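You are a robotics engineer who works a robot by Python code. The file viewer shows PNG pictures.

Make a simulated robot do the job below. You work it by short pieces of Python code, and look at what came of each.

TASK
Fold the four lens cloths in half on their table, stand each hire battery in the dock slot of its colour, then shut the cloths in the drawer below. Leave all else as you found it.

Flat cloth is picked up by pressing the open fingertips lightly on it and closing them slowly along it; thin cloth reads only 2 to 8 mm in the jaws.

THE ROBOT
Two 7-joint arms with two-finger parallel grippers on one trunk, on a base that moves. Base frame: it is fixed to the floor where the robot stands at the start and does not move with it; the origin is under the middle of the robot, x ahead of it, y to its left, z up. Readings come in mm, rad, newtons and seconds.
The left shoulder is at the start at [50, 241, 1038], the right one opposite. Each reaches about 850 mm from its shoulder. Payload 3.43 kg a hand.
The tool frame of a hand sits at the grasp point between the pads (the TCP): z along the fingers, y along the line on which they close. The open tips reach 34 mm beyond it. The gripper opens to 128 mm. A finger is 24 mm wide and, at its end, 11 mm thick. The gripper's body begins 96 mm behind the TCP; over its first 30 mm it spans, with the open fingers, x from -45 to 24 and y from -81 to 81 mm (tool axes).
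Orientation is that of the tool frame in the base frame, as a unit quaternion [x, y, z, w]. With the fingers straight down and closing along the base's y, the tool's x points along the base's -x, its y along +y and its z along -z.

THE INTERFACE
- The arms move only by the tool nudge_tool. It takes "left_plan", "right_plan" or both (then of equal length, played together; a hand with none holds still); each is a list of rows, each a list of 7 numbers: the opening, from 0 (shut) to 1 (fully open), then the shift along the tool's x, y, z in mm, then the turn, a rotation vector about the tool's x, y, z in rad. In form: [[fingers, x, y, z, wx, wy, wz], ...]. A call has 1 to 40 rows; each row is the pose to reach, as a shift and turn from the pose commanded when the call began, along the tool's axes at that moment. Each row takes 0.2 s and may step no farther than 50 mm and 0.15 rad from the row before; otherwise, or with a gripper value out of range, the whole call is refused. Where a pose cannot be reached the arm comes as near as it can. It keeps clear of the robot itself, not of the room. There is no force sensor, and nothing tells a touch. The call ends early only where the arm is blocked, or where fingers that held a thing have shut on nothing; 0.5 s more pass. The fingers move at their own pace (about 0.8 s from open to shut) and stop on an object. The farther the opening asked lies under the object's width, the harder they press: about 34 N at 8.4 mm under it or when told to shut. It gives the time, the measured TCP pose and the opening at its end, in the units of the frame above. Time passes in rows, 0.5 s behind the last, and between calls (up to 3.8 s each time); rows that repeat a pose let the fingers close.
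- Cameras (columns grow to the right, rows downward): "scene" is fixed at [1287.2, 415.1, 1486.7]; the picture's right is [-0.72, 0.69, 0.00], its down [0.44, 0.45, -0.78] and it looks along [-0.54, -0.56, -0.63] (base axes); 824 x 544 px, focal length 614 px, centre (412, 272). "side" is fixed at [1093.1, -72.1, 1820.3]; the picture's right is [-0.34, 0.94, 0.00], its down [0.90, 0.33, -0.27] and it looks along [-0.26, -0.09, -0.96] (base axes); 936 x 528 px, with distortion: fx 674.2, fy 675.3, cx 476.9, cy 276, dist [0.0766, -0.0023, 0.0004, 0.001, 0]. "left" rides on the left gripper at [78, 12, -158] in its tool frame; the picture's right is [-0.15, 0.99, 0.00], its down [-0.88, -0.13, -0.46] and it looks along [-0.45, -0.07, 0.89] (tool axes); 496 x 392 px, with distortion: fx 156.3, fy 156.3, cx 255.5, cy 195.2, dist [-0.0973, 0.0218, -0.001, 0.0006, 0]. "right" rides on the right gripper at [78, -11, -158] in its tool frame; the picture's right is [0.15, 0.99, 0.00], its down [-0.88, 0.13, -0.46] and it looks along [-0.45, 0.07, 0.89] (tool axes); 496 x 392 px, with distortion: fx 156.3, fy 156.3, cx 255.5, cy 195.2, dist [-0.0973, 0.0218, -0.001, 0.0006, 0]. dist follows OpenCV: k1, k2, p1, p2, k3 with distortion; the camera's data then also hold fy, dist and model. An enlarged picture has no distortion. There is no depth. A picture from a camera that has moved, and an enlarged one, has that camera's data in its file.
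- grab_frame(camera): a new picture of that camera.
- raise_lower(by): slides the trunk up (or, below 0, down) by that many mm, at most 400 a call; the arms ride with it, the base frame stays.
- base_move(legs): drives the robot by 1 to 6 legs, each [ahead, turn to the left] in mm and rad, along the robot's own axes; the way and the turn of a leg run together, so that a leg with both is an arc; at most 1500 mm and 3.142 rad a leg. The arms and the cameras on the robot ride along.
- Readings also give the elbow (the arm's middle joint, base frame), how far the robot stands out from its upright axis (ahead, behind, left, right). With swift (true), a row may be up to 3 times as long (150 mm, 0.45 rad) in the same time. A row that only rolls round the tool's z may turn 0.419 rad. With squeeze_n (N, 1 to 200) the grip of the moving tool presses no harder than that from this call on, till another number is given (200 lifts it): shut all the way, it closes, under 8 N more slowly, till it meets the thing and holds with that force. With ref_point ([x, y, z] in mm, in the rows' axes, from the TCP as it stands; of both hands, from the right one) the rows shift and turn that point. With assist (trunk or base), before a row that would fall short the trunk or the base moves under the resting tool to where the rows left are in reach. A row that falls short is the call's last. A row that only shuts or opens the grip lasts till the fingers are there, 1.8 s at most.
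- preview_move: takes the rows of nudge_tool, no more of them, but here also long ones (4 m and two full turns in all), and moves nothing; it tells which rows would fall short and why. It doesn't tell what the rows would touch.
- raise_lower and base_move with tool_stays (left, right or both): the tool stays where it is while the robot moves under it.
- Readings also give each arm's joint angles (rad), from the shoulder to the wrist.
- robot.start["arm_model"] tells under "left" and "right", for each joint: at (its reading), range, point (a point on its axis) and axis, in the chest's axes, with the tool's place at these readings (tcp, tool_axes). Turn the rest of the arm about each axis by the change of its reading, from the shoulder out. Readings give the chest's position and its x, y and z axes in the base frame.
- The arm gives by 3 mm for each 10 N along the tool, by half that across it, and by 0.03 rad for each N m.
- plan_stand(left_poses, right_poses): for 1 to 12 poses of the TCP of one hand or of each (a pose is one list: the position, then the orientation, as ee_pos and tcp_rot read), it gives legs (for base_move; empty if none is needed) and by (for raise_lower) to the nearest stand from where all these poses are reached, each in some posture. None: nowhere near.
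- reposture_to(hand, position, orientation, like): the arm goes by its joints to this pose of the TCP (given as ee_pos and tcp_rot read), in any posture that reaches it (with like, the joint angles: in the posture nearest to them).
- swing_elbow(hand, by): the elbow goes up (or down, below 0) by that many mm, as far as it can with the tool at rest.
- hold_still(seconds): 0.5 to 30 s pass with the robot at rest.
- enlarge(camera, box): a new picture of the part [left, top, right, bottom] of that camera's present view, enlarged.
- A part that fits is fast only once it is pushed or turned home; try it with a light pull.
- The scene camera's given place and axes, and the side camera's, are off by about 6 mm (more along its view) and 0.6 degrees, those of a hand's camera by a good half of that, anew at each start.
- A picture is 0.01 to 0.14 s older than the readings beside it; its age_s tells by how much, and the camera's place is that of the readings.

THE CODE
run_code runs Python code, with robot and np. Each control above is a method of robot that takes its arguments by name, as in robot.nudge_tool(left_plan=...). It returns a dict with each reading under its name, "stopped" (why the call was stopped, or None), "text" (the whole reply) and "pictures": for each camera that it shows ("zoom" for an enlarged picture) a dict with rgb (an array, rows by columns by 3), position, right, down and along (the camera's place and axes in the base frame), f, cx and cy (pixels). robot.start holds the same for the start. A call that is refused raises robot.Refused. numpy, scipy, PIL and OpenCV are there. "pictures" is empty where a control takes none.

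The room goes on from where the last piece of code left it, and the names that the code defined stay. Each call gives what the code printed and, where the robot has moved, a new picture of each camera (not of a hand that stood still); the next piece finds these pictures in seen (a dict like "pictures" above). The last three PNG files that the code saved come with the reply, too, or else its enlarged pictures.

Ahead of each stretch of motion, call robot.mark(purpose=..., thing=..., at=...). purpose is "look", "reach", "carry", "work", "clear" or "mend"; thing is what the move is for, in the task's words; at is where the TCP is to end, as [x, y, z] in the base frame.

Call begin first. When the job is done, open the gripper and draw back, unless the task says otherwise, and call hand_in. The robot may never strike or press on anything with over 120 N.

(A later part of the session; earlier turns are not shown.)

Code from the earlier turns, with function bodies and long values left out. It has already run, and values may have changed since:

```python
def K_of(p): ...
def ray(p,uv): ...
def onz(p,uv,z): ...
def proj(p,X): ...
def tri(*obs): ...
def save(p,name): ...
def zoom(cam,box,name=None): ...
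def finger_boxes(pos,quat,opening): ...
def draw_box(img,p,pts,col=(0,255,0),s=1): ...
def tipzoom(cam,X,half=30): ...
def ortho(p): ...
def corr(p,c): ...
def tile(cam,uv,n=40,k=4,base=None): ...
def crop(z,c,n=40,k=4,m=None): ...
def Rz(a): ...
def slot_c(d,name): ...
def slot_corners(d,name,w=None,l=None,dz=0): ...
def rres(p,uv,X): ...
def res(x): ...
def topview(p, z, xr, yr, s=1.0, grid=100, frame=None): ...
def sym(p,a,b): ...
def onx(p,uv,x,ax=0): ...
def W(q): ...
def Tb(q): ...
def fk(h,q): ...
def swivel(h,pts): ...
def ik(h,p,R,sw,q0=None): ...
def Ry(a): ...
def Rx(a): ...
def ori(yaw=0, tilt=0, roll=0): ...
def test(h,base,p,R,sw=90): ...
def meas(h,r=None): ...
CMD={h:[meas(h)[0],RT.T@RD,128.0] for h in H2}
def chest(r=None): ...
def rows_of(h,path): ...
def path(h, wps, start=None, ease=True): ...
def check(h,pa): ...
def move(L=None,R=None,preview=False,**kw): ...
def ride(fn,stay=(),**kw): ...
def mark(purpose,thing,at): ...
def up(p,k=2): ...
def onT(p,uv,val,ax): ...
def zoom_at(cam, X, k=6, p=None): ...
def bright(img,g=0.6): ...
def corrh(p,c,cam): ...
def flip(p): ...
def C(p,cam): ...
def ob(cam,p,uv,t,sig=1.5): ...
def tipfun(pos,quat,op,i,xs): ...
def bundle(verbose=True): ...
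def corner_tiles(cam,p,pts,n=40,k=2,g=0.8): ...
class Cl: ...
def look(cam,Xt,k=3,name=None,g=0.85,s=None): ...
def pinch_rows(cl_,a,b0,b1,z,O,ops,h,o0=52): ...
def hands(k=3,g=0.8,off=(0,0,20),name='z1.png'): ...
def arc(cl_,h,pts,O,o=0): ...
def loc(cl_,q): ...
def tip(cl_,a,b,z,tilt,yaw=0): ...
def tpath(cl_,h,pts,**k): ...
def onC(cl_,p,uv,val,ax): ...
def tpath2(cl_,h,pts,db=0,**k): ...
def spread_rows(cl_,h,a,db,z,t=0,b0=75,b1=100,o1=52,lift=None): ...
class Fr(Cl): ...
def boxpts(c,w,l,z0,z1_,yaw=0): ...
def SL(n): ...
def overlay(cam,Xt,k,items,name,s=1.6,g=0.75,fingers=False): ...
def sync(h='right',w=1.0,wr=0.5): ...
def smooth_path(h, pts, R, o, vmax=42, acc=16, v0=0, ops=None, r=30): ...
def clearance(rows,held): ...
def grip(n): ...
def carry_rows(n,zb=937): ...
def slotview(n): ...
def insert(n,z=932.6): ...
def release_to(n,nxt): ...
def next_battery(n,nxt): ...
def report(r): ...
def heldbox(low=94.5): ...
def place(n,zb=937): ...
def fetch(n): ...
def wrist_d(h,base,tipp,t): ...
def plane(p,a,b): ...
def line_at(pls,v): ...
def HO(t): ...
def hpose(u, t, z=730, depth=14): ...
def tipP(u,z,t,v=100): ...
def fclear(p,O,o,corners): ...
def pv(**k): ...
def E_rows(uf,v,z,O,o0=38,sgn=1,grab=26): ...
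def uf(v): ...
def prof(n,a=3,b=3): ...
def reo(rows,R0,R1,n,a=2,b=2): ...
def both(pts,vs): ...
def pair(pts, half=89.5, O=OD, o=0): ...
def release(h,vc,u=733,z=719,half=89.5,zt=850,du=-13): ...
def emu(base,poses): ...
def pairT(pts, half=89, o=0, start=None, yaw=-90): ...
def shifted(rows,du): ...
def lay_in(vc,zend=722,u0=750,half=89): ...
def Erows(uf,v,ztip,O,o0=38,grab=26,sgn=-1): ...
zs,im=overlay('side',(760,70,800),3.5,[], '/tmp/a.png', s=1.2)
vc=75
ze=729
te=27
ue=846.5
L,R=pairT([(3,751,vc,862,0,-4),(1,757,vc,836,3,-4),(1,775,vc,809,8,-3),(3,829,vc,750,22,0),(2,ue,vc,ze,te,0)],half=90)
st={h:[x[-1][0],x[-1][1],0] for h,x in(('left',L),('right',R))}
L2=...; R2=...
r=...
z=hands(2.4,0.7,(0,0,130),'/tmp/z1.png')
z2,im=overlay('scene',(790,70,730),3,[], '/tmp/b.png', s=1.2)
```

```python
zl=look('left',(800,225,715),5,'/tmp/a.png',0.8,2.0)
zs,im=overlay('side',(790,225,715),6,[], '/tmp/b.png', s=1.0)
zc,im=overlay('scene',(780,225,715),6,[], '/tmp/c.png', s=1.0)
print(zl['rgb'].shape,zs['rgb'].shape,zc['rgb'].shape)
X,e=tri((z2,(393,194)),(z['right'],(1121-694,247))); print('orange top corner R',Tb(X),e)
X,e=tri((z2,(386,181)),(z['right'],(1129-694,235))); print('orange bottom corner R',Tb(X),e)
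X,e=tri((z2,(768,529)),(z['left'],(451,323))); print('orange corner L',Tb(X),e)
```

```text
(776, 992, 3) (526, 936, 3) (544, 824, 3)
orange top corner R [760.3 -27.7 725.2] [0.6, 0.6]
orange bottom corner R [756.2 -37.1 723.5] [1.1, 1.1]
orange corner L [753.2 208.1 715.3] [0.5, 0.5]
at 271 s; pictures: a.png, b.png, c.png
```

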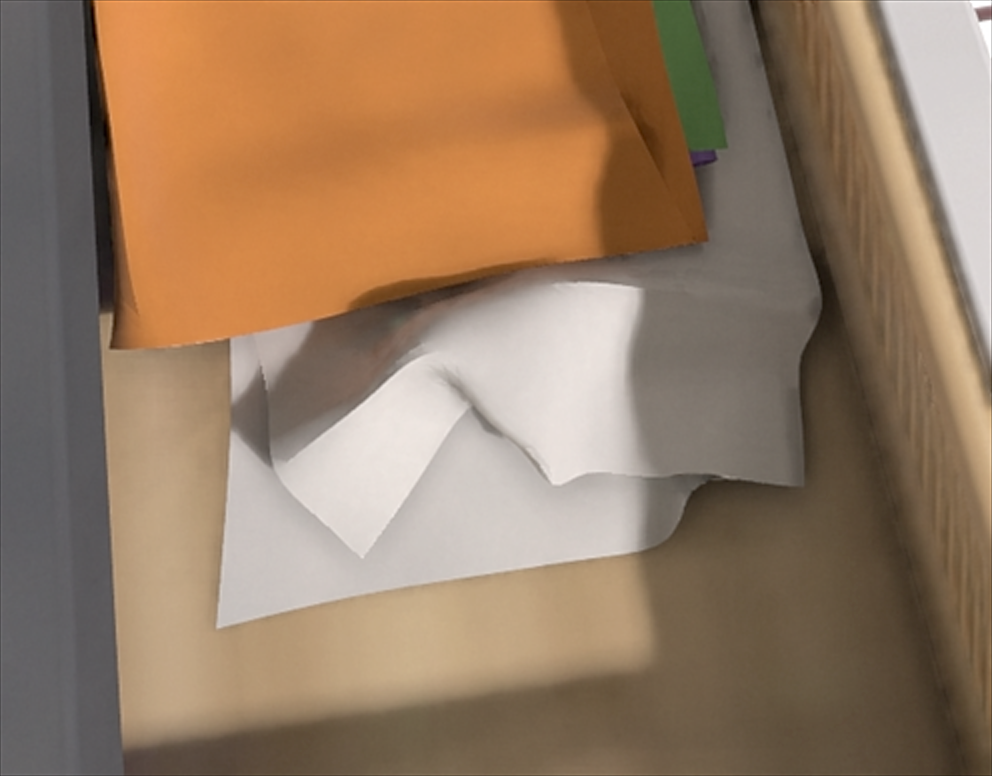

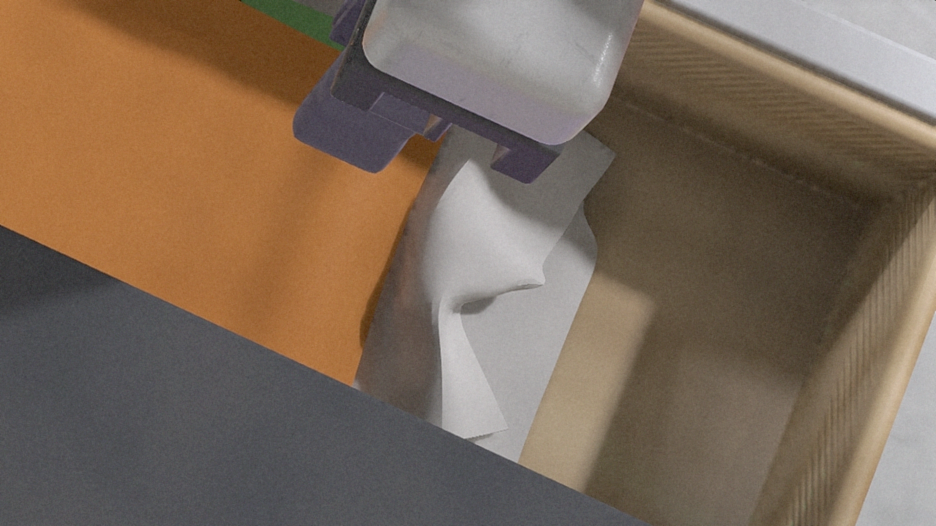

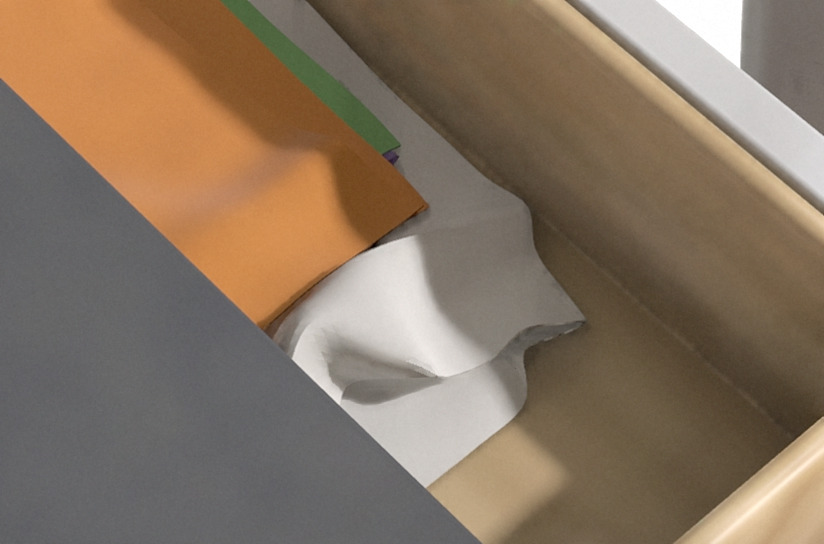

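```python
for n,obs in {'top corner':((zl,(362,557)),(zs,(507,429))),'edge pt':((zl,(556,484)),(zs,(542,284)),(zc,(441,377))),'notch':((zl,(470,407)),(zs,(461,308))),'peak':((zl,(556,284)),(zs,(469,160)),(zc,(413,237))),'fold end':((zl,(803,486)),(zs,(615,154)),(zc,(586,321)))}.items():
    X,e=tri(*obs); print(n,Tb(X),e)
print('bottom corner',onT(zl,np.array([[217,628],[650,550]]),707.5,2))
```

```text
top corner [829.5 253.5 712. ] [0.9, 0.9]
edge pt [790.2 246.2 721.8] [1.0, 1.0, 0.3]
notch [804.  230.4 711.8] [1.4, 1.4]
peak [776.5 215.7 736.5] [7.0, 6.5, 5.5]
fold end [744.7 253.3 711.2] [1.0, 0.8, 0.3]
bottom corner [[860.3 262.4 707.5]
 [775.5 260.9 707.5]]
at 271 s; pictures: none, as the robot has not moved
```

```python
def edgeP(u,v,z,t):
    O=HO(t); tr=np.radians(t); tipc=np.array([u,v,z])+11*np.array([np.cos(tr),0,np.sin(tr)])
    return tipc-34*O[:,2],O
print(CMD['left'][0],meas('left')[0])
L=path('left',[(4,*edgeP(808,232,760,20),0),(2,*edgeP(824,239,718,25),0),(1,*edgeP(825,240,709.5,26),0),(1,*edgeP(826,240.5,707.8,26),0),
               (5,*edgeP(850,255,707.8,29),0),(1,*edgeP(848.5,255,714,29),0),(1,*edgeP(838,255,735,28),0),(2,*edgeP(810,255,790,18),10),(3,*edgeP(790,255,850,4),40)])
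print([float(fclear(p,O,max(o,0),[(857,777),(857,800)])) for p,O,o in L])
print('body near end',[tuple((p+O@np.array([0,-81 if O[0,1]>0 else 81,-96])).round(0)[[0,2]].astype(int).tolist()) for p,O,o in L[4:14]])
move(L,None,preview=True)
```

```text
[790.3 165.  868.7] [790.9 165.1 869.2]
[51.6, 40.6, 35.9, 29.9, 28.2, 26.3, 29.9, 29.7, 27.0, 22.2, 17.0, 12.9, 11.2, 9.5, 11.9, 12.9, 21.4, 33.4, 50.7, 58.6]
body near end [(702, 830), (706, 806), (705, 796), (706, 794), (709, 793), (714, 792), (719, 790), (724, 788), (726, 788), (724, 794)]
{'left': (np.float64(33.3), 0.102)} every row is in reach
at 271 s; pictures: scene, side
```

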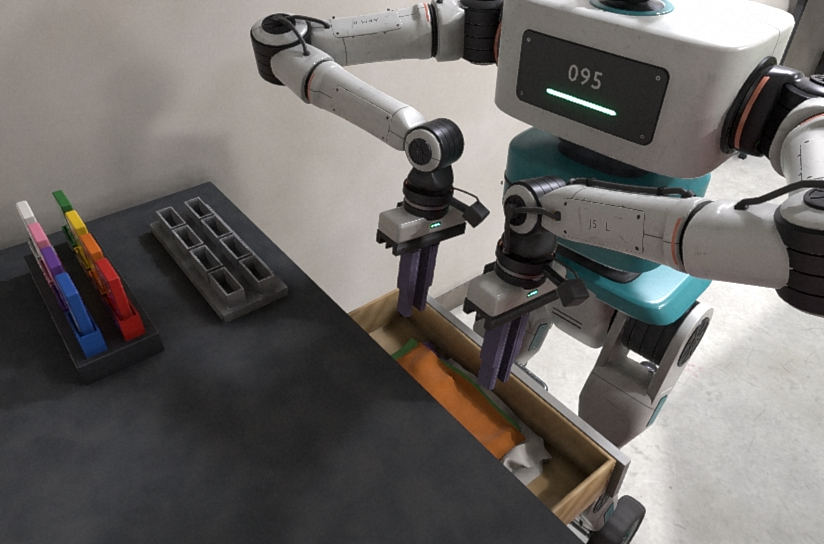

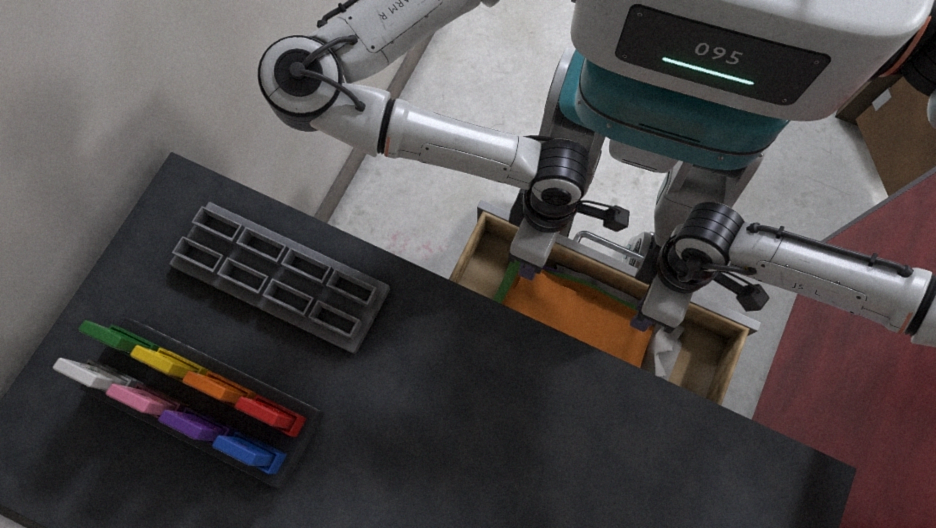

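```python
mark('mend','white lens cloth',L[12][0])
Lrest=L[13:]
r=move(L[:13],None)
zl=look('left',(820,250,712),4,'/tmp/a.png',0.8,2.0)
zc,im=overlay('scene',(790,235,715),5,[], '/tmp/c.png', s=1.0)
```

```text
L [843.6 254.7 743.5] d [ 0.5 -0.3  0.6] rot [ 5. -4.  1.] open 0.0 elbow [ 710.  513. 1105.] t 273.5
R [789.8 -15.2 868.8] d [-0.4 -0.2  0.1] rot [-1.  3. -5.] open 17.1 elbow [ 809. -307. 1157.] t 273.5
chest [ 457.    69.8 1173. ] hd 6.28 out [430.0, 280.0, 480.0, 480.0]
at 274 s; pictures: scene, left, side, a.png, c.png
```

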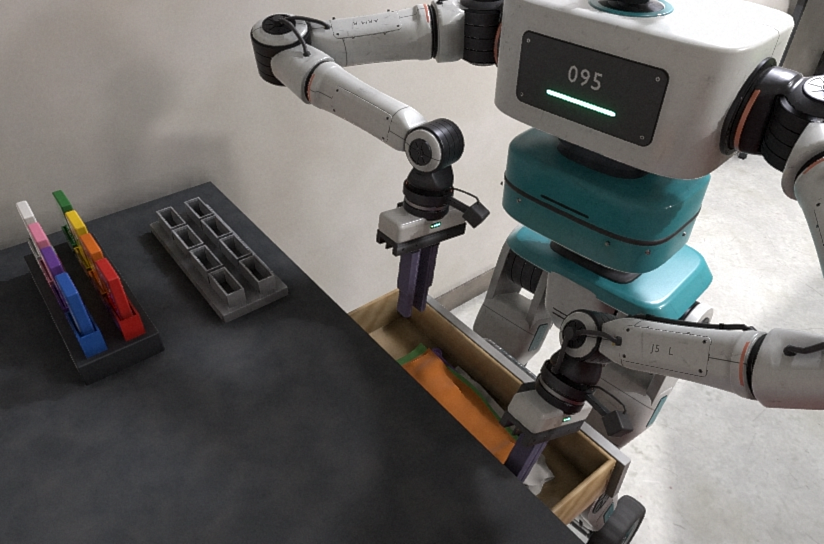

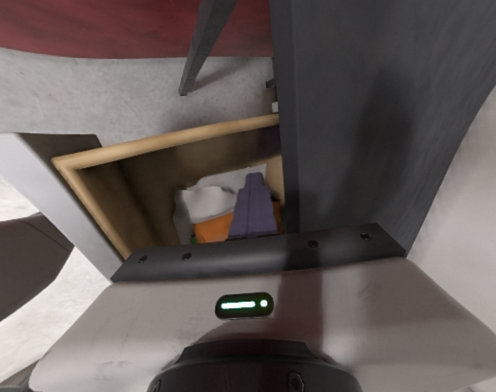

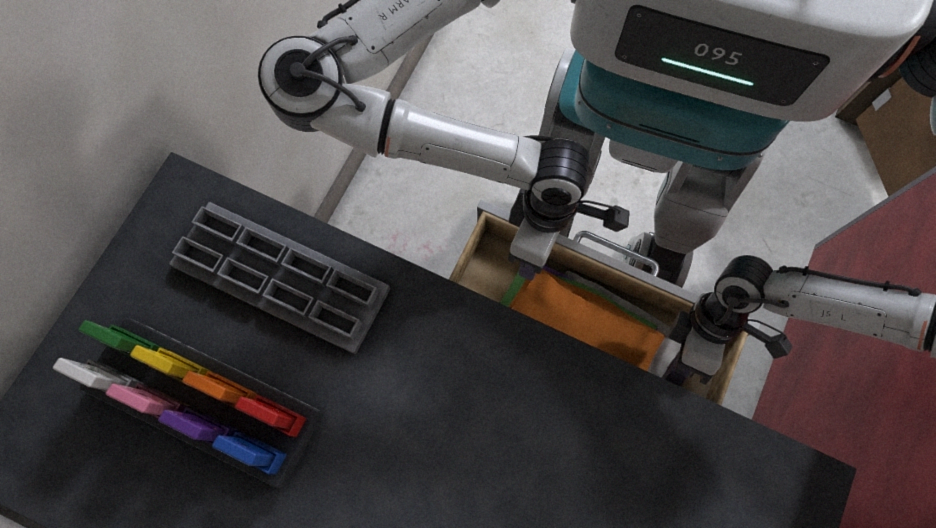

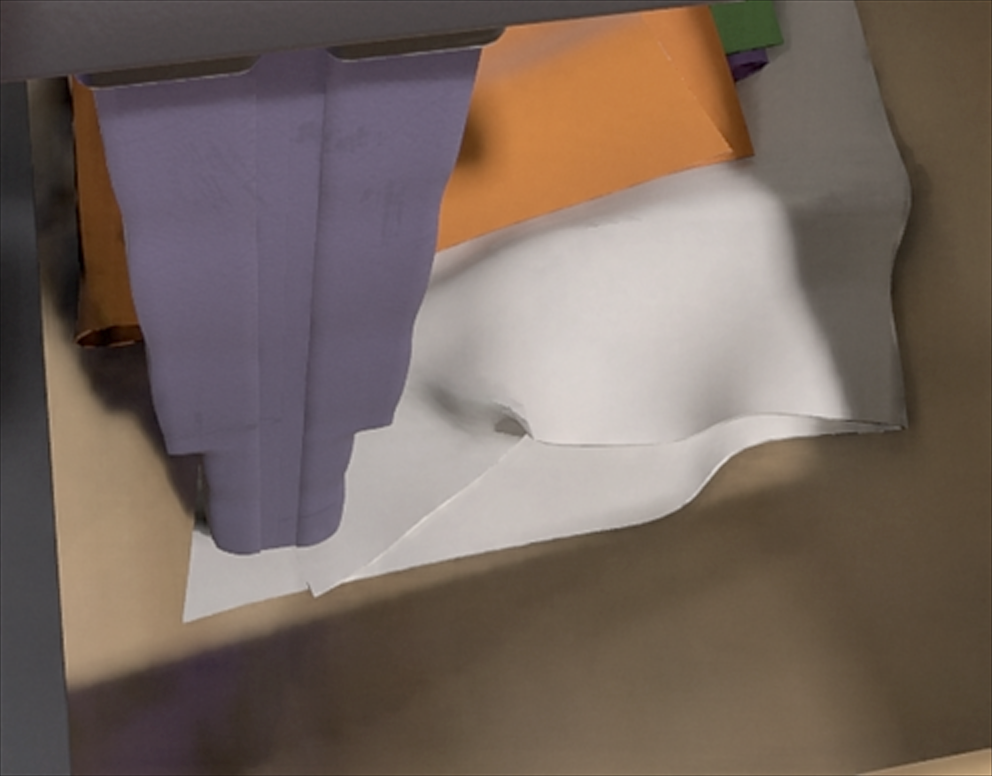

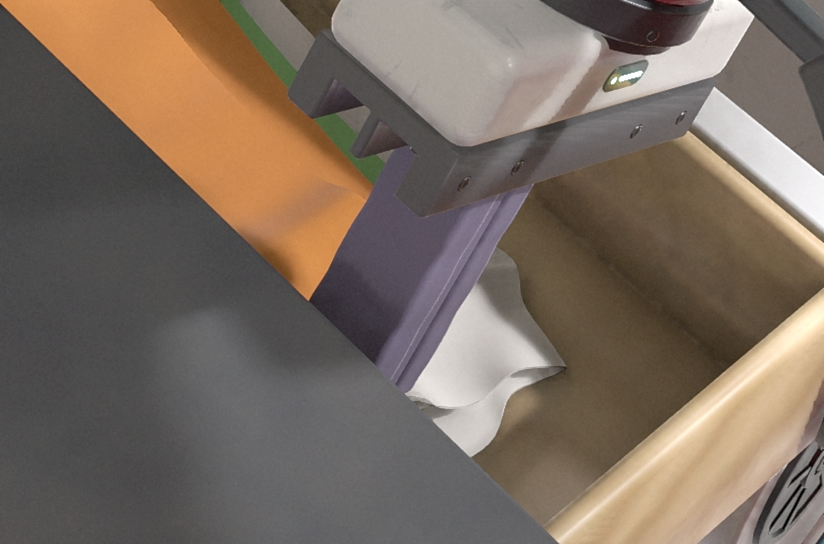

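```python
c=onT(zl,np.array([[314,596],[185,621]]),709,2); print(c,np.linalg.norm(c[0]-c[1]))
zs,im=overlay('side',(700,120,750),3.0,[], None)
print('handle',[Tb(x) for x in []])
Lr=path('left',[(1,*edgeP(848.5,255,714,29),0),(1,*edgeP(838,255,735,28),0),(2,*edgeP(812,256,792,18),6),(4,*edgeP(790,285,875,0),52),(4,None,None,52)])
R=path('right',[(3,*tipP(730,835,2,25),8),(4,*tipP(650,800,-5,80),0),(5,*tipP(640,716,-5,90),0)])
print([tuple((p+34*O[:,2]).round(0).astype(int).tolist()) for p,O,o in R])
print([float(fclear(p,O,max(o,0),[(702,773),(727,773),(661,730),(663,734)])) for p,O,o in R])
R2=path('right',[(2,*tipP(655,716,-4,90),0),(7,*tipP(795,716,3,95),0),(3,*tipP(814.5,716,3,96),0)],start=list(R[-1]))
move(Lr+[Lr[-1]]*12,R+R2,preview=True)
save(im,'/tmp/a.png')
```

```text
[[857.8 275.9 709. ]
 [883.1 273.5 709. ]] 25.42062148719046
handle []
[(783, -8, 835), (756, 9, 835), (730, 25, 835), (706, 41, 832), (681, 57, 823), (661, 72, 812), (650, 80, 800), (647, 83, 784), (644, 86, 762), (642, 88, 740), (640, 90, 723), (640, 90, 716)]
[70.5, 62.0, 61.9, 58.6, 50.3, 48.4, 48.6, 45.6, 28.5, 11.5, 8.9, 8.7]
{'left': (np.float64(30.8), 0.103), 'right': (np.float64(30.3), 0.043)} right hand would fall short: row 8, 9, 10, 11, 12, 13 (row 8: the arm would meet the robot's body; short by 19.0 mm and 0.0 rad; another posture of the arm reaches the last pose; with assist the robot looks for a place from which the rows are in reach)
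at 274 s; pictures: scene, side, a.png
```

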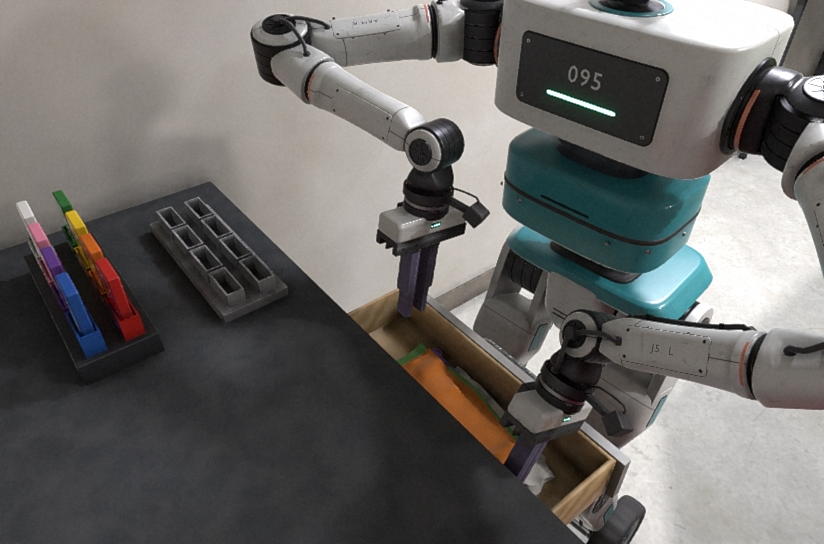

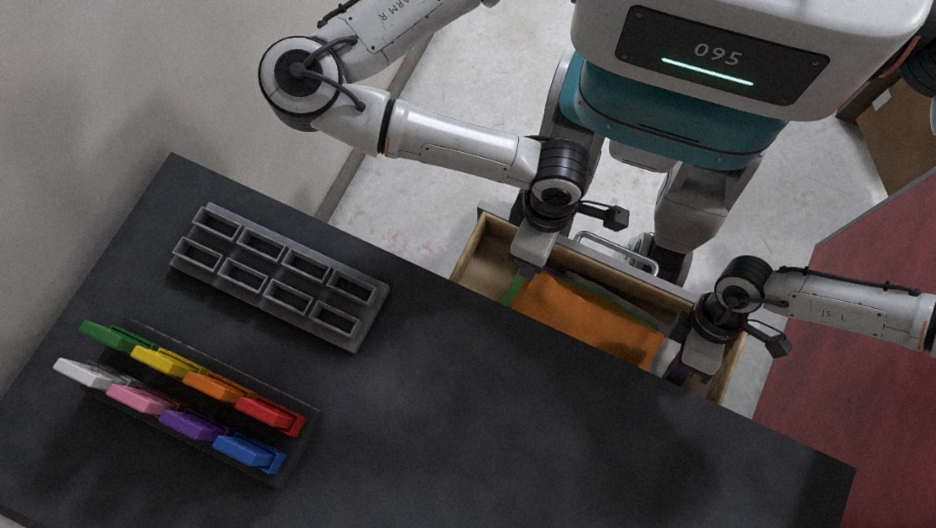

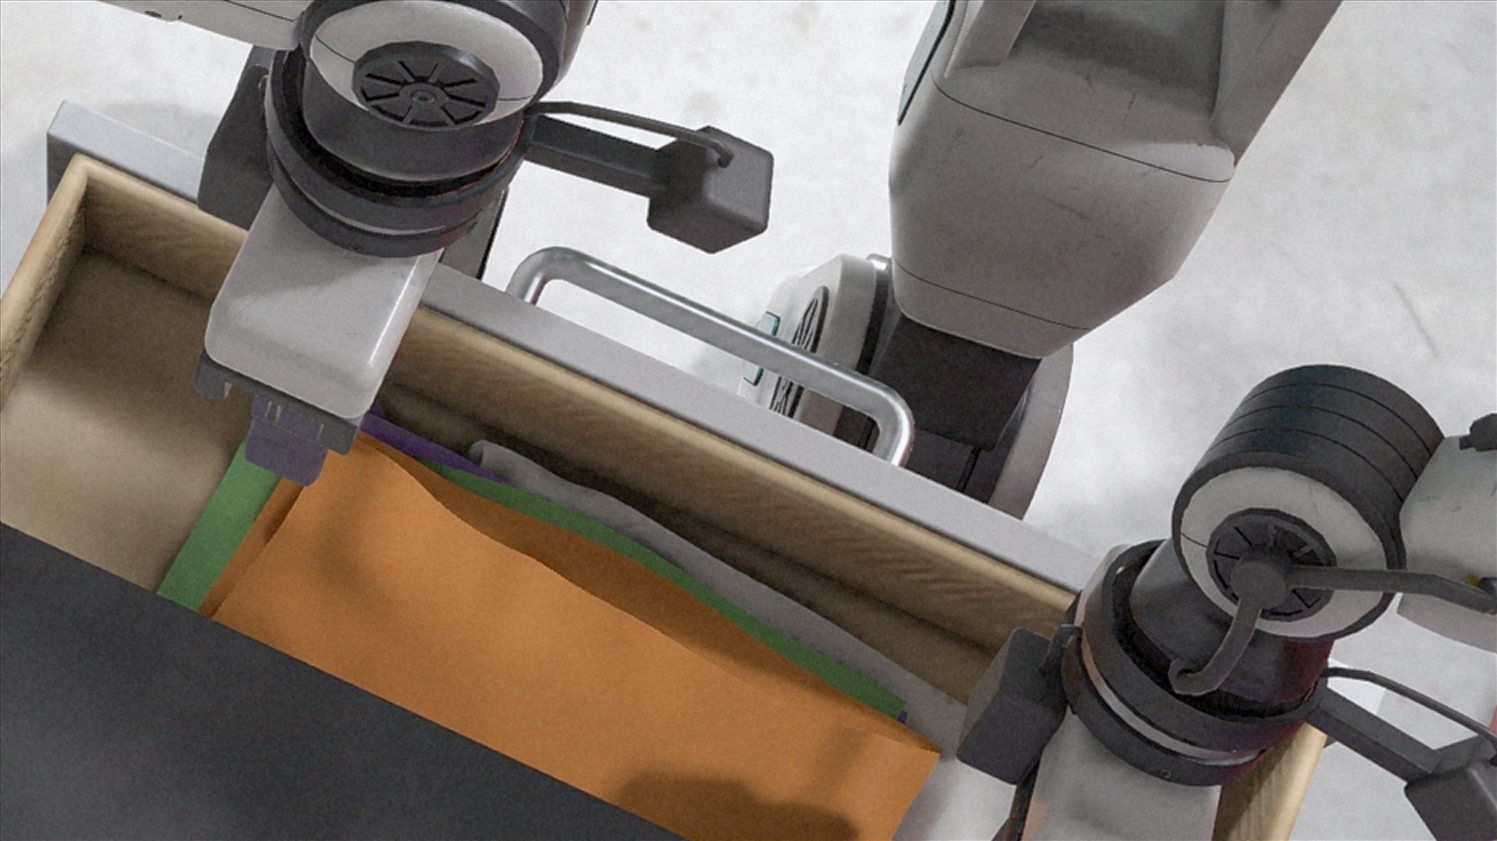

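```python
R=path('right',[(3,*tipP(725,828,-6,25),8),(4,*tipP(655,792,-19,80),0),(2,*tipP(644,755,-15,88),0),(3,*tipP(640,716,-6,92),0)])
print([tuple((p+34*O[:,2]).round(0).astype(int).tolist()) for p,O,o in R])
print([float(fclear(p,O,max(o,0),[(702,773),(727,773),(661,730),(663,734)])) for p,O,o in R])
R2=path('right',[(2,*tipP(655,716,-4,92),0),(7,*tipP(792,716,2,95),0),(4,*tipP(814.5,716,2,96),0)],start=list(R[-1]))
print([float(fclear(p,O,max(o,0),[(857,777),(857,800)])) for p,O,o in R2])
move(Lr+[Lr[-1]]*13,R+R2,preview=True)
```

```text
[(781, -8, 834), (752, 9, 831), (725, 25, 828), (704, 40, 823), (684, 56, 815), (667, 71, 804), (655, 80, 792), (648, 85, 774), (644, 88, 755), (642, 90, 738), (640, 91, 723), (640, 92, 716)]
[69.1, 59.0, 54.5, 48.3, 39.0, 36.7, 39.7, 37.1, 20.0, 10.3, 8.4, 8.4]
[185.9, 178.2, 166.1, 147.8, 125.9, 102.6, 80.3, 61.8, 49.6, 41.4, 34.2, 29.1, 27.1]
{'left': (np.float64(30.8), 0.103), 'right': (np.float64(30.5), 0.103)} every row is in reach
at 274 s; pictures: scene, side
```

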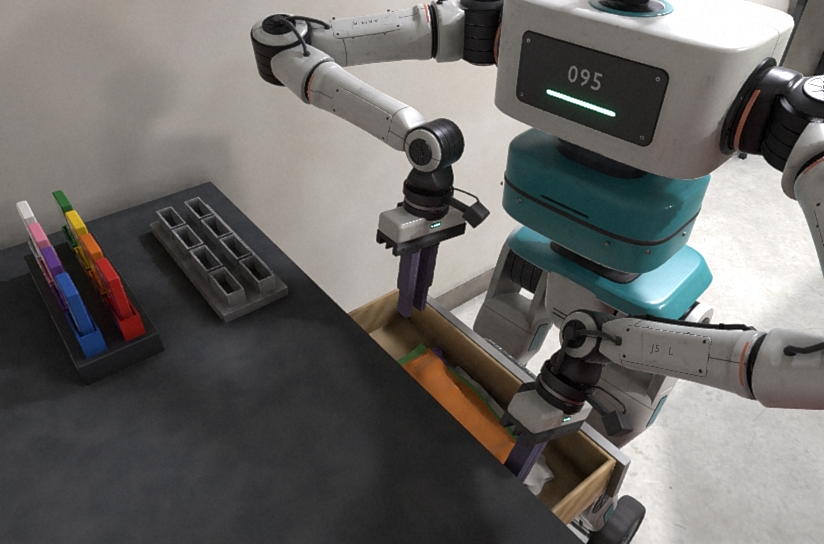

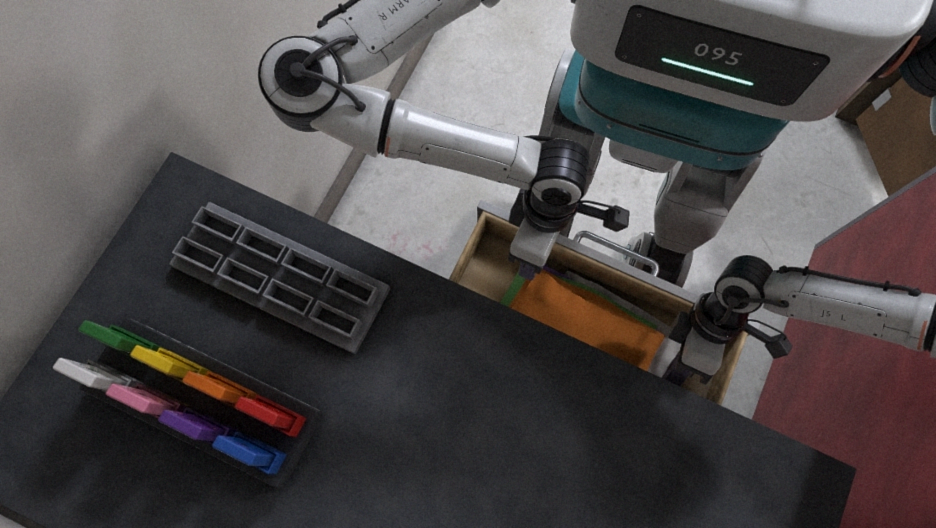

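```python
mark('reach','drawer',R[-1][0])
r=move(Lr,R)
zl=look('left',(810,180,715),2.6,'/tmp/a.png',0.8,2.0)
zs,im=overlay('side',(760,110,720),3.0,[], '/tmp/b.png', s=1.2)
```

```text
L [801.7 285.  908.8] d [ 0.7 -0.  -0.2] rot [ 3. -0.  3.] open 52.2 elbow [ 680.  548. 1220.] t 276.3
R [642.7  92.6 750.1] d [-0.9  0.6  0.3] rot [ 0.  3. -5.] open 0.0 elbow [ 819. -159. 1052.] t 276.3
chest [ 457.1   69.9 1175. ] hd 6.28 out [430.0, 280.0, 520.0, 340.0]
at 276 s; pictures: scene, right, left, side, a.png, b.png
```

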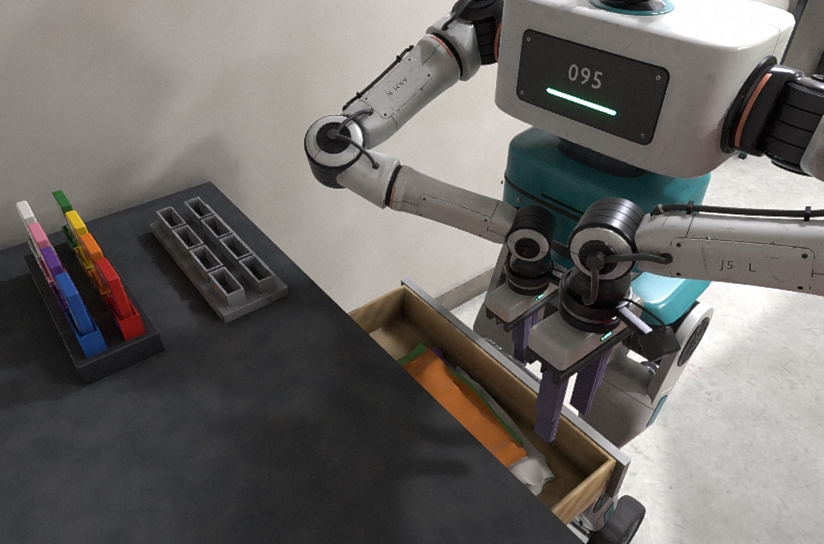

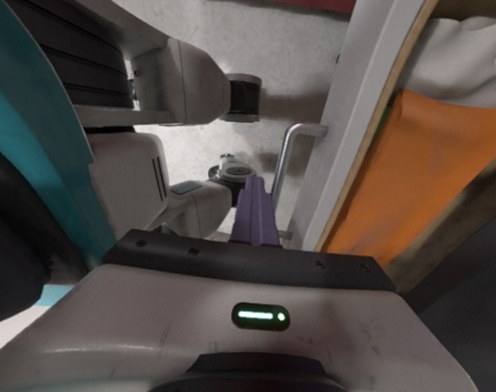

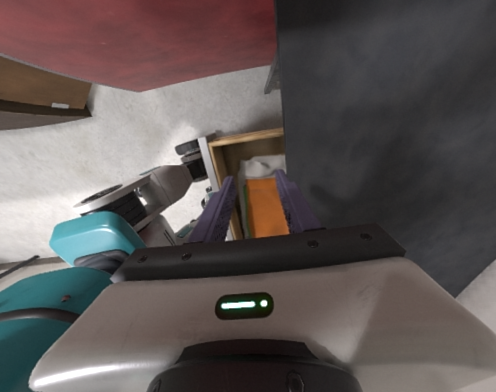

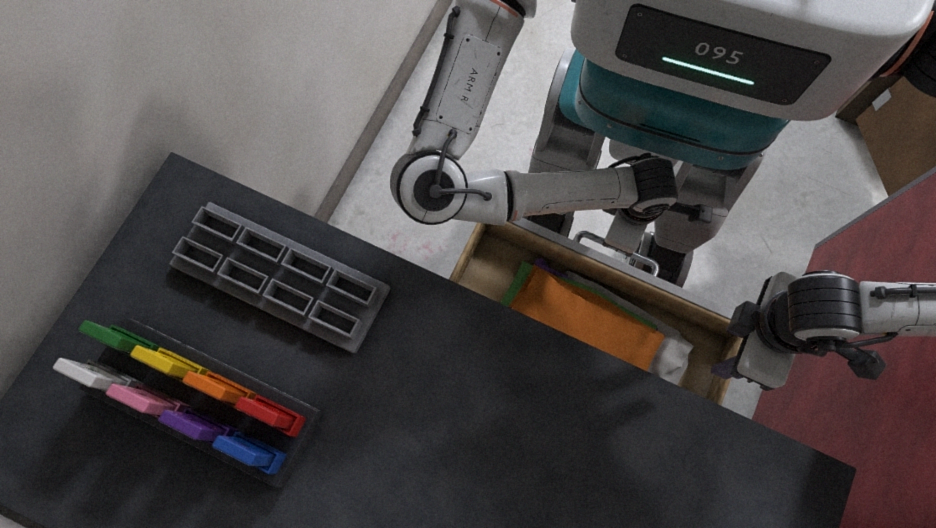

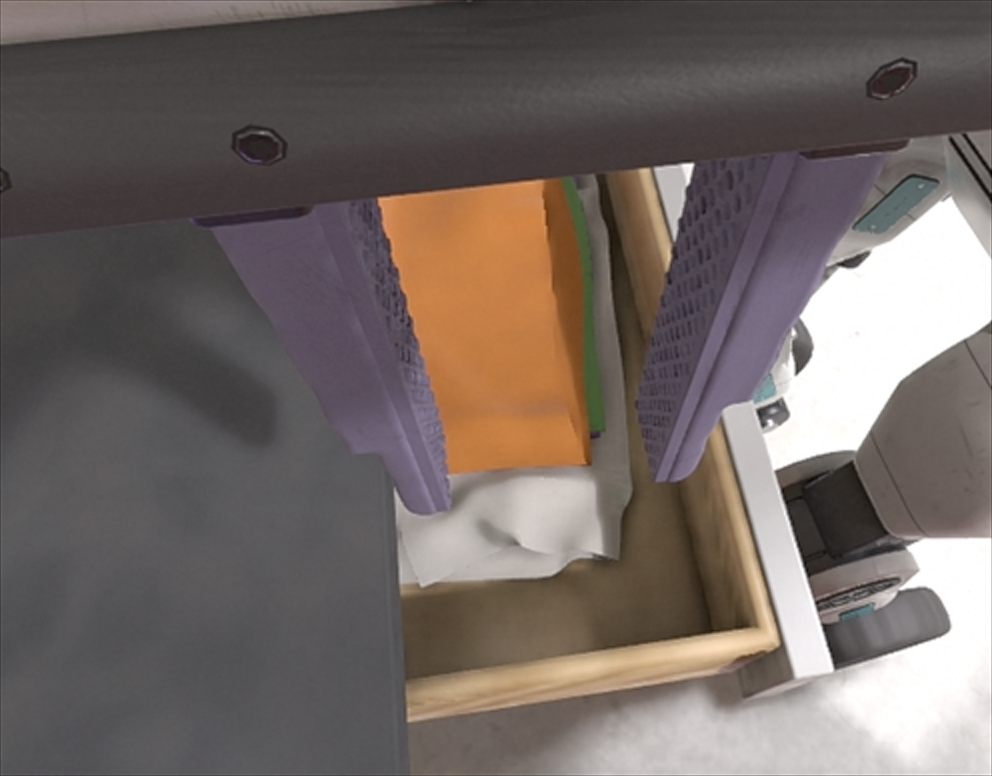

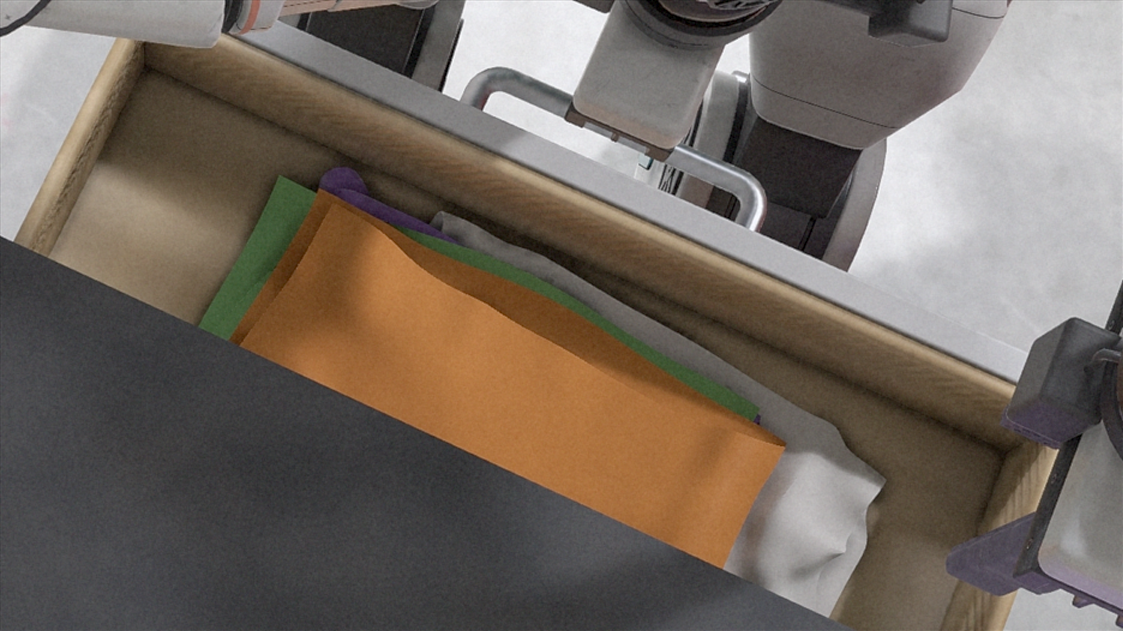

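```python
R2=path('right',[(2,*tipP(655,716,-4,92),0),(8,*tipP(792,716,2,95),0),(4,*tipP(815.5,716,2,96),0)])
mark('work','drawer',R2[-1][0])
r=move(None,R2)
zr=look('right',(835,130,735),3,'/tmp/a.png',0.8,2.0)
zl=look('left',(850,230,750),2.6,'/tmp/b.png',0.8,2.0)
```

```text
L [801.5 284.9 908.8] d [ 0.5 -0.1 -0.2] rot [ 3. -0.  5.] open 52.2 elbow [ 680.  549. 1219.] t 279.3
R [812.2  95.5 749.5] d [-2.1 -0.5 -0.5] rot [ 7. -1. -4.] open 0.0 elbow [ 832. -184. 1092.] t 279.3
chest [ 457.    69.8 1172.9] hd 6.28 out [430.0, 280.0, 520.0, 350.0]
at 279 s; pictures: scene, right, side, a.png, b.png
```

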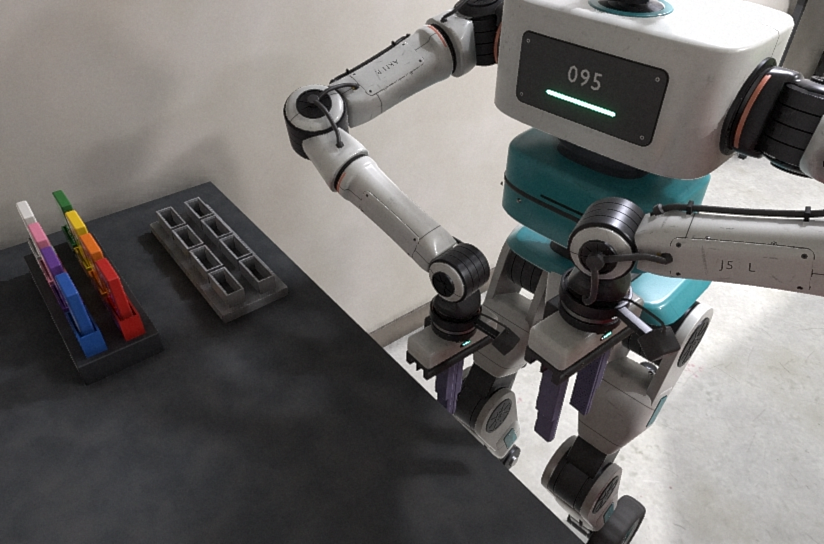

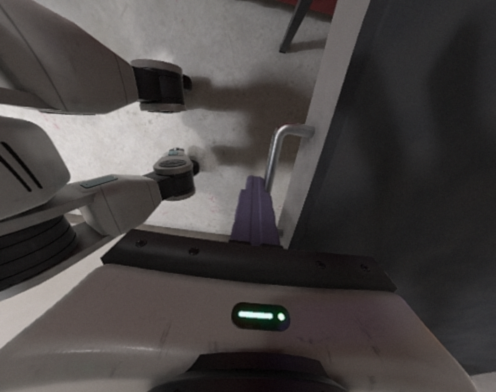

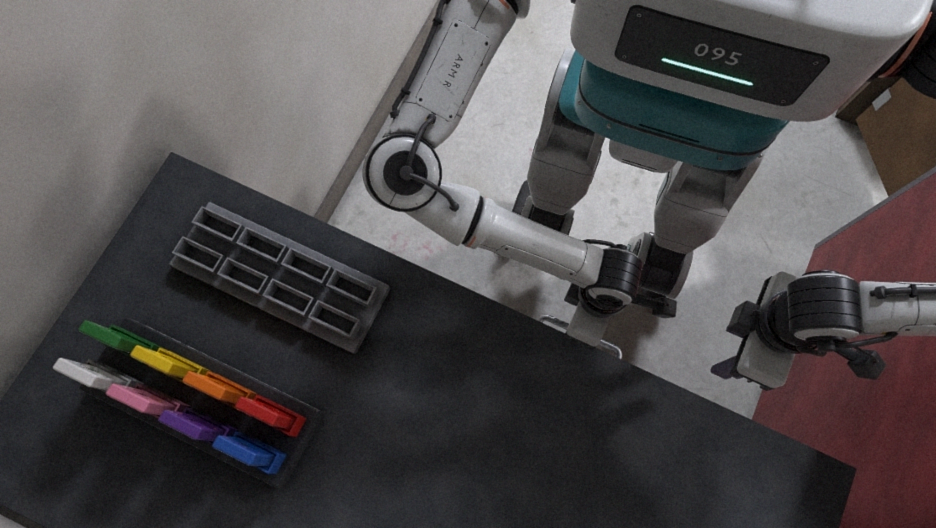

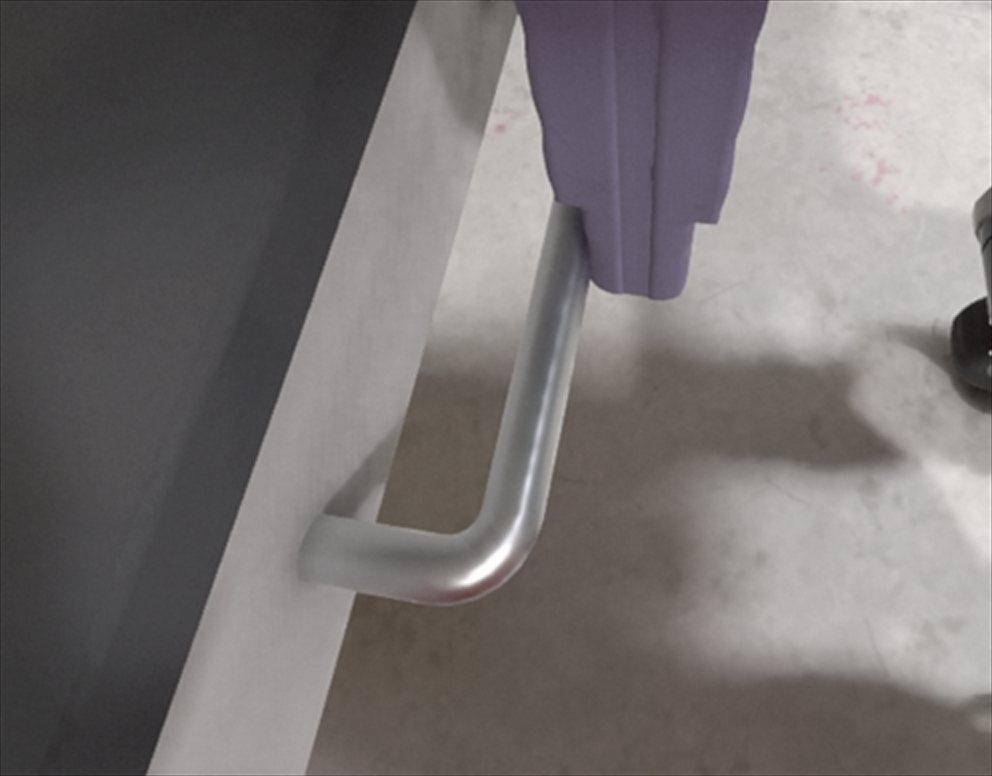

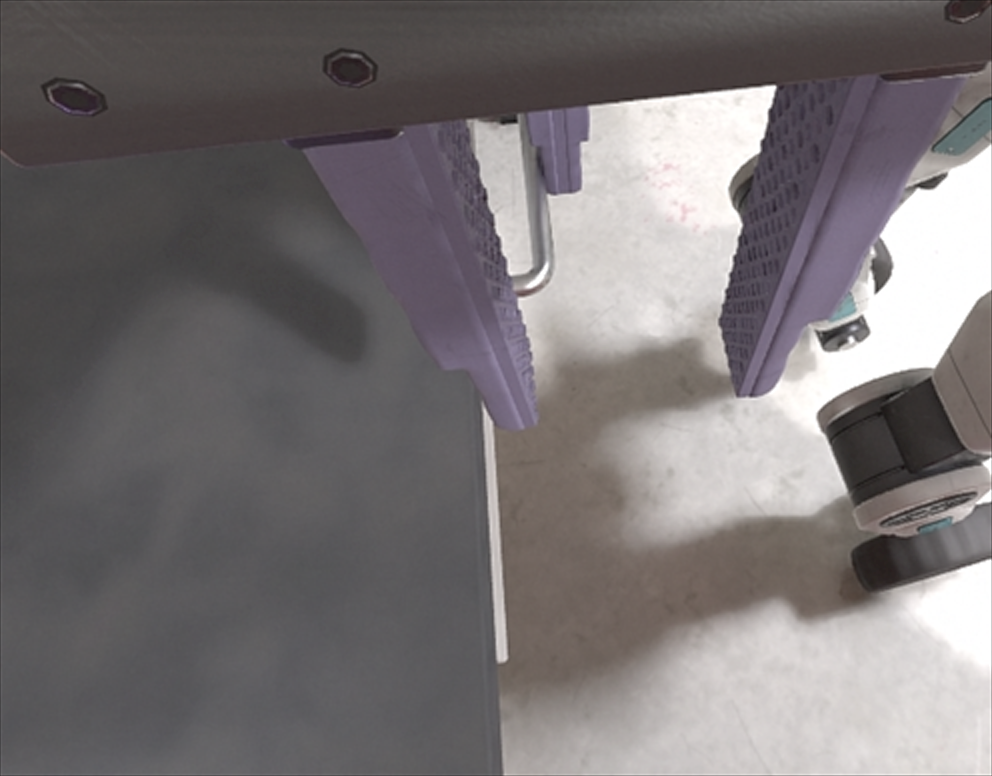

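```python
print('bar while pushing',onT(zr,np.array([[545,330],[530,430]]),730,2))
R3=path('right',[(2,*tipP(795,722,1,92),0),(3,*tipP(765,785,0,55),24),(4,*tipP(755,865,0,0),52)])
print([float(fclear(p,O,max(o,0),[(857,777),(857,800),(824.5,730)])) for p,O,o in R3])
t=pv(right=R3); print(t,check('right',R3))
if t.startswith('every'):
    mark('clear','drawer',R3[-1][0])
    r=move(None,R3)
zs,im=overlay('side',(835,100,740),6,[], '/tmp/a.png', s=1.0)
zd,im=overlay('scene',(1175,-340,880),3.2,[], '/tmp/b.png', s=1.2)
zd2,im=overlay('side',(1175,-340,880),3.0,[], '/tmp/c.png', s=1.2)
```

```text
bar while pushing [[829.8 124.1 730. ]
 [828.5 144.7 730. ]]
[6.1, 18.6, 28.3, 45.8, 66.0, 69.2, 75.9, 86.6, 91.9]
every row is in reach (np.float64(32.0), 0.01)
L [801.7 285.  908.7] d [ 0.7 -0.  -0.3] rot [ 3. -0.  3.] open 52.2 elbow [ 680.  549. 1220.] t 281.5
R [754.2  -0.4 899.5] d [-0.8 -0.4  0.5] rot [-1.  1. -4.] open 51.6 elbow [ 817. -291. 1180.] t 281.5
chest [ 457.1   69.8 1173.8] hd 6.28 out [430.0, 280.0, 520.0, 460.0]
at 282 s; pictures: scene, right, side, a.png, b.png, c.png
```

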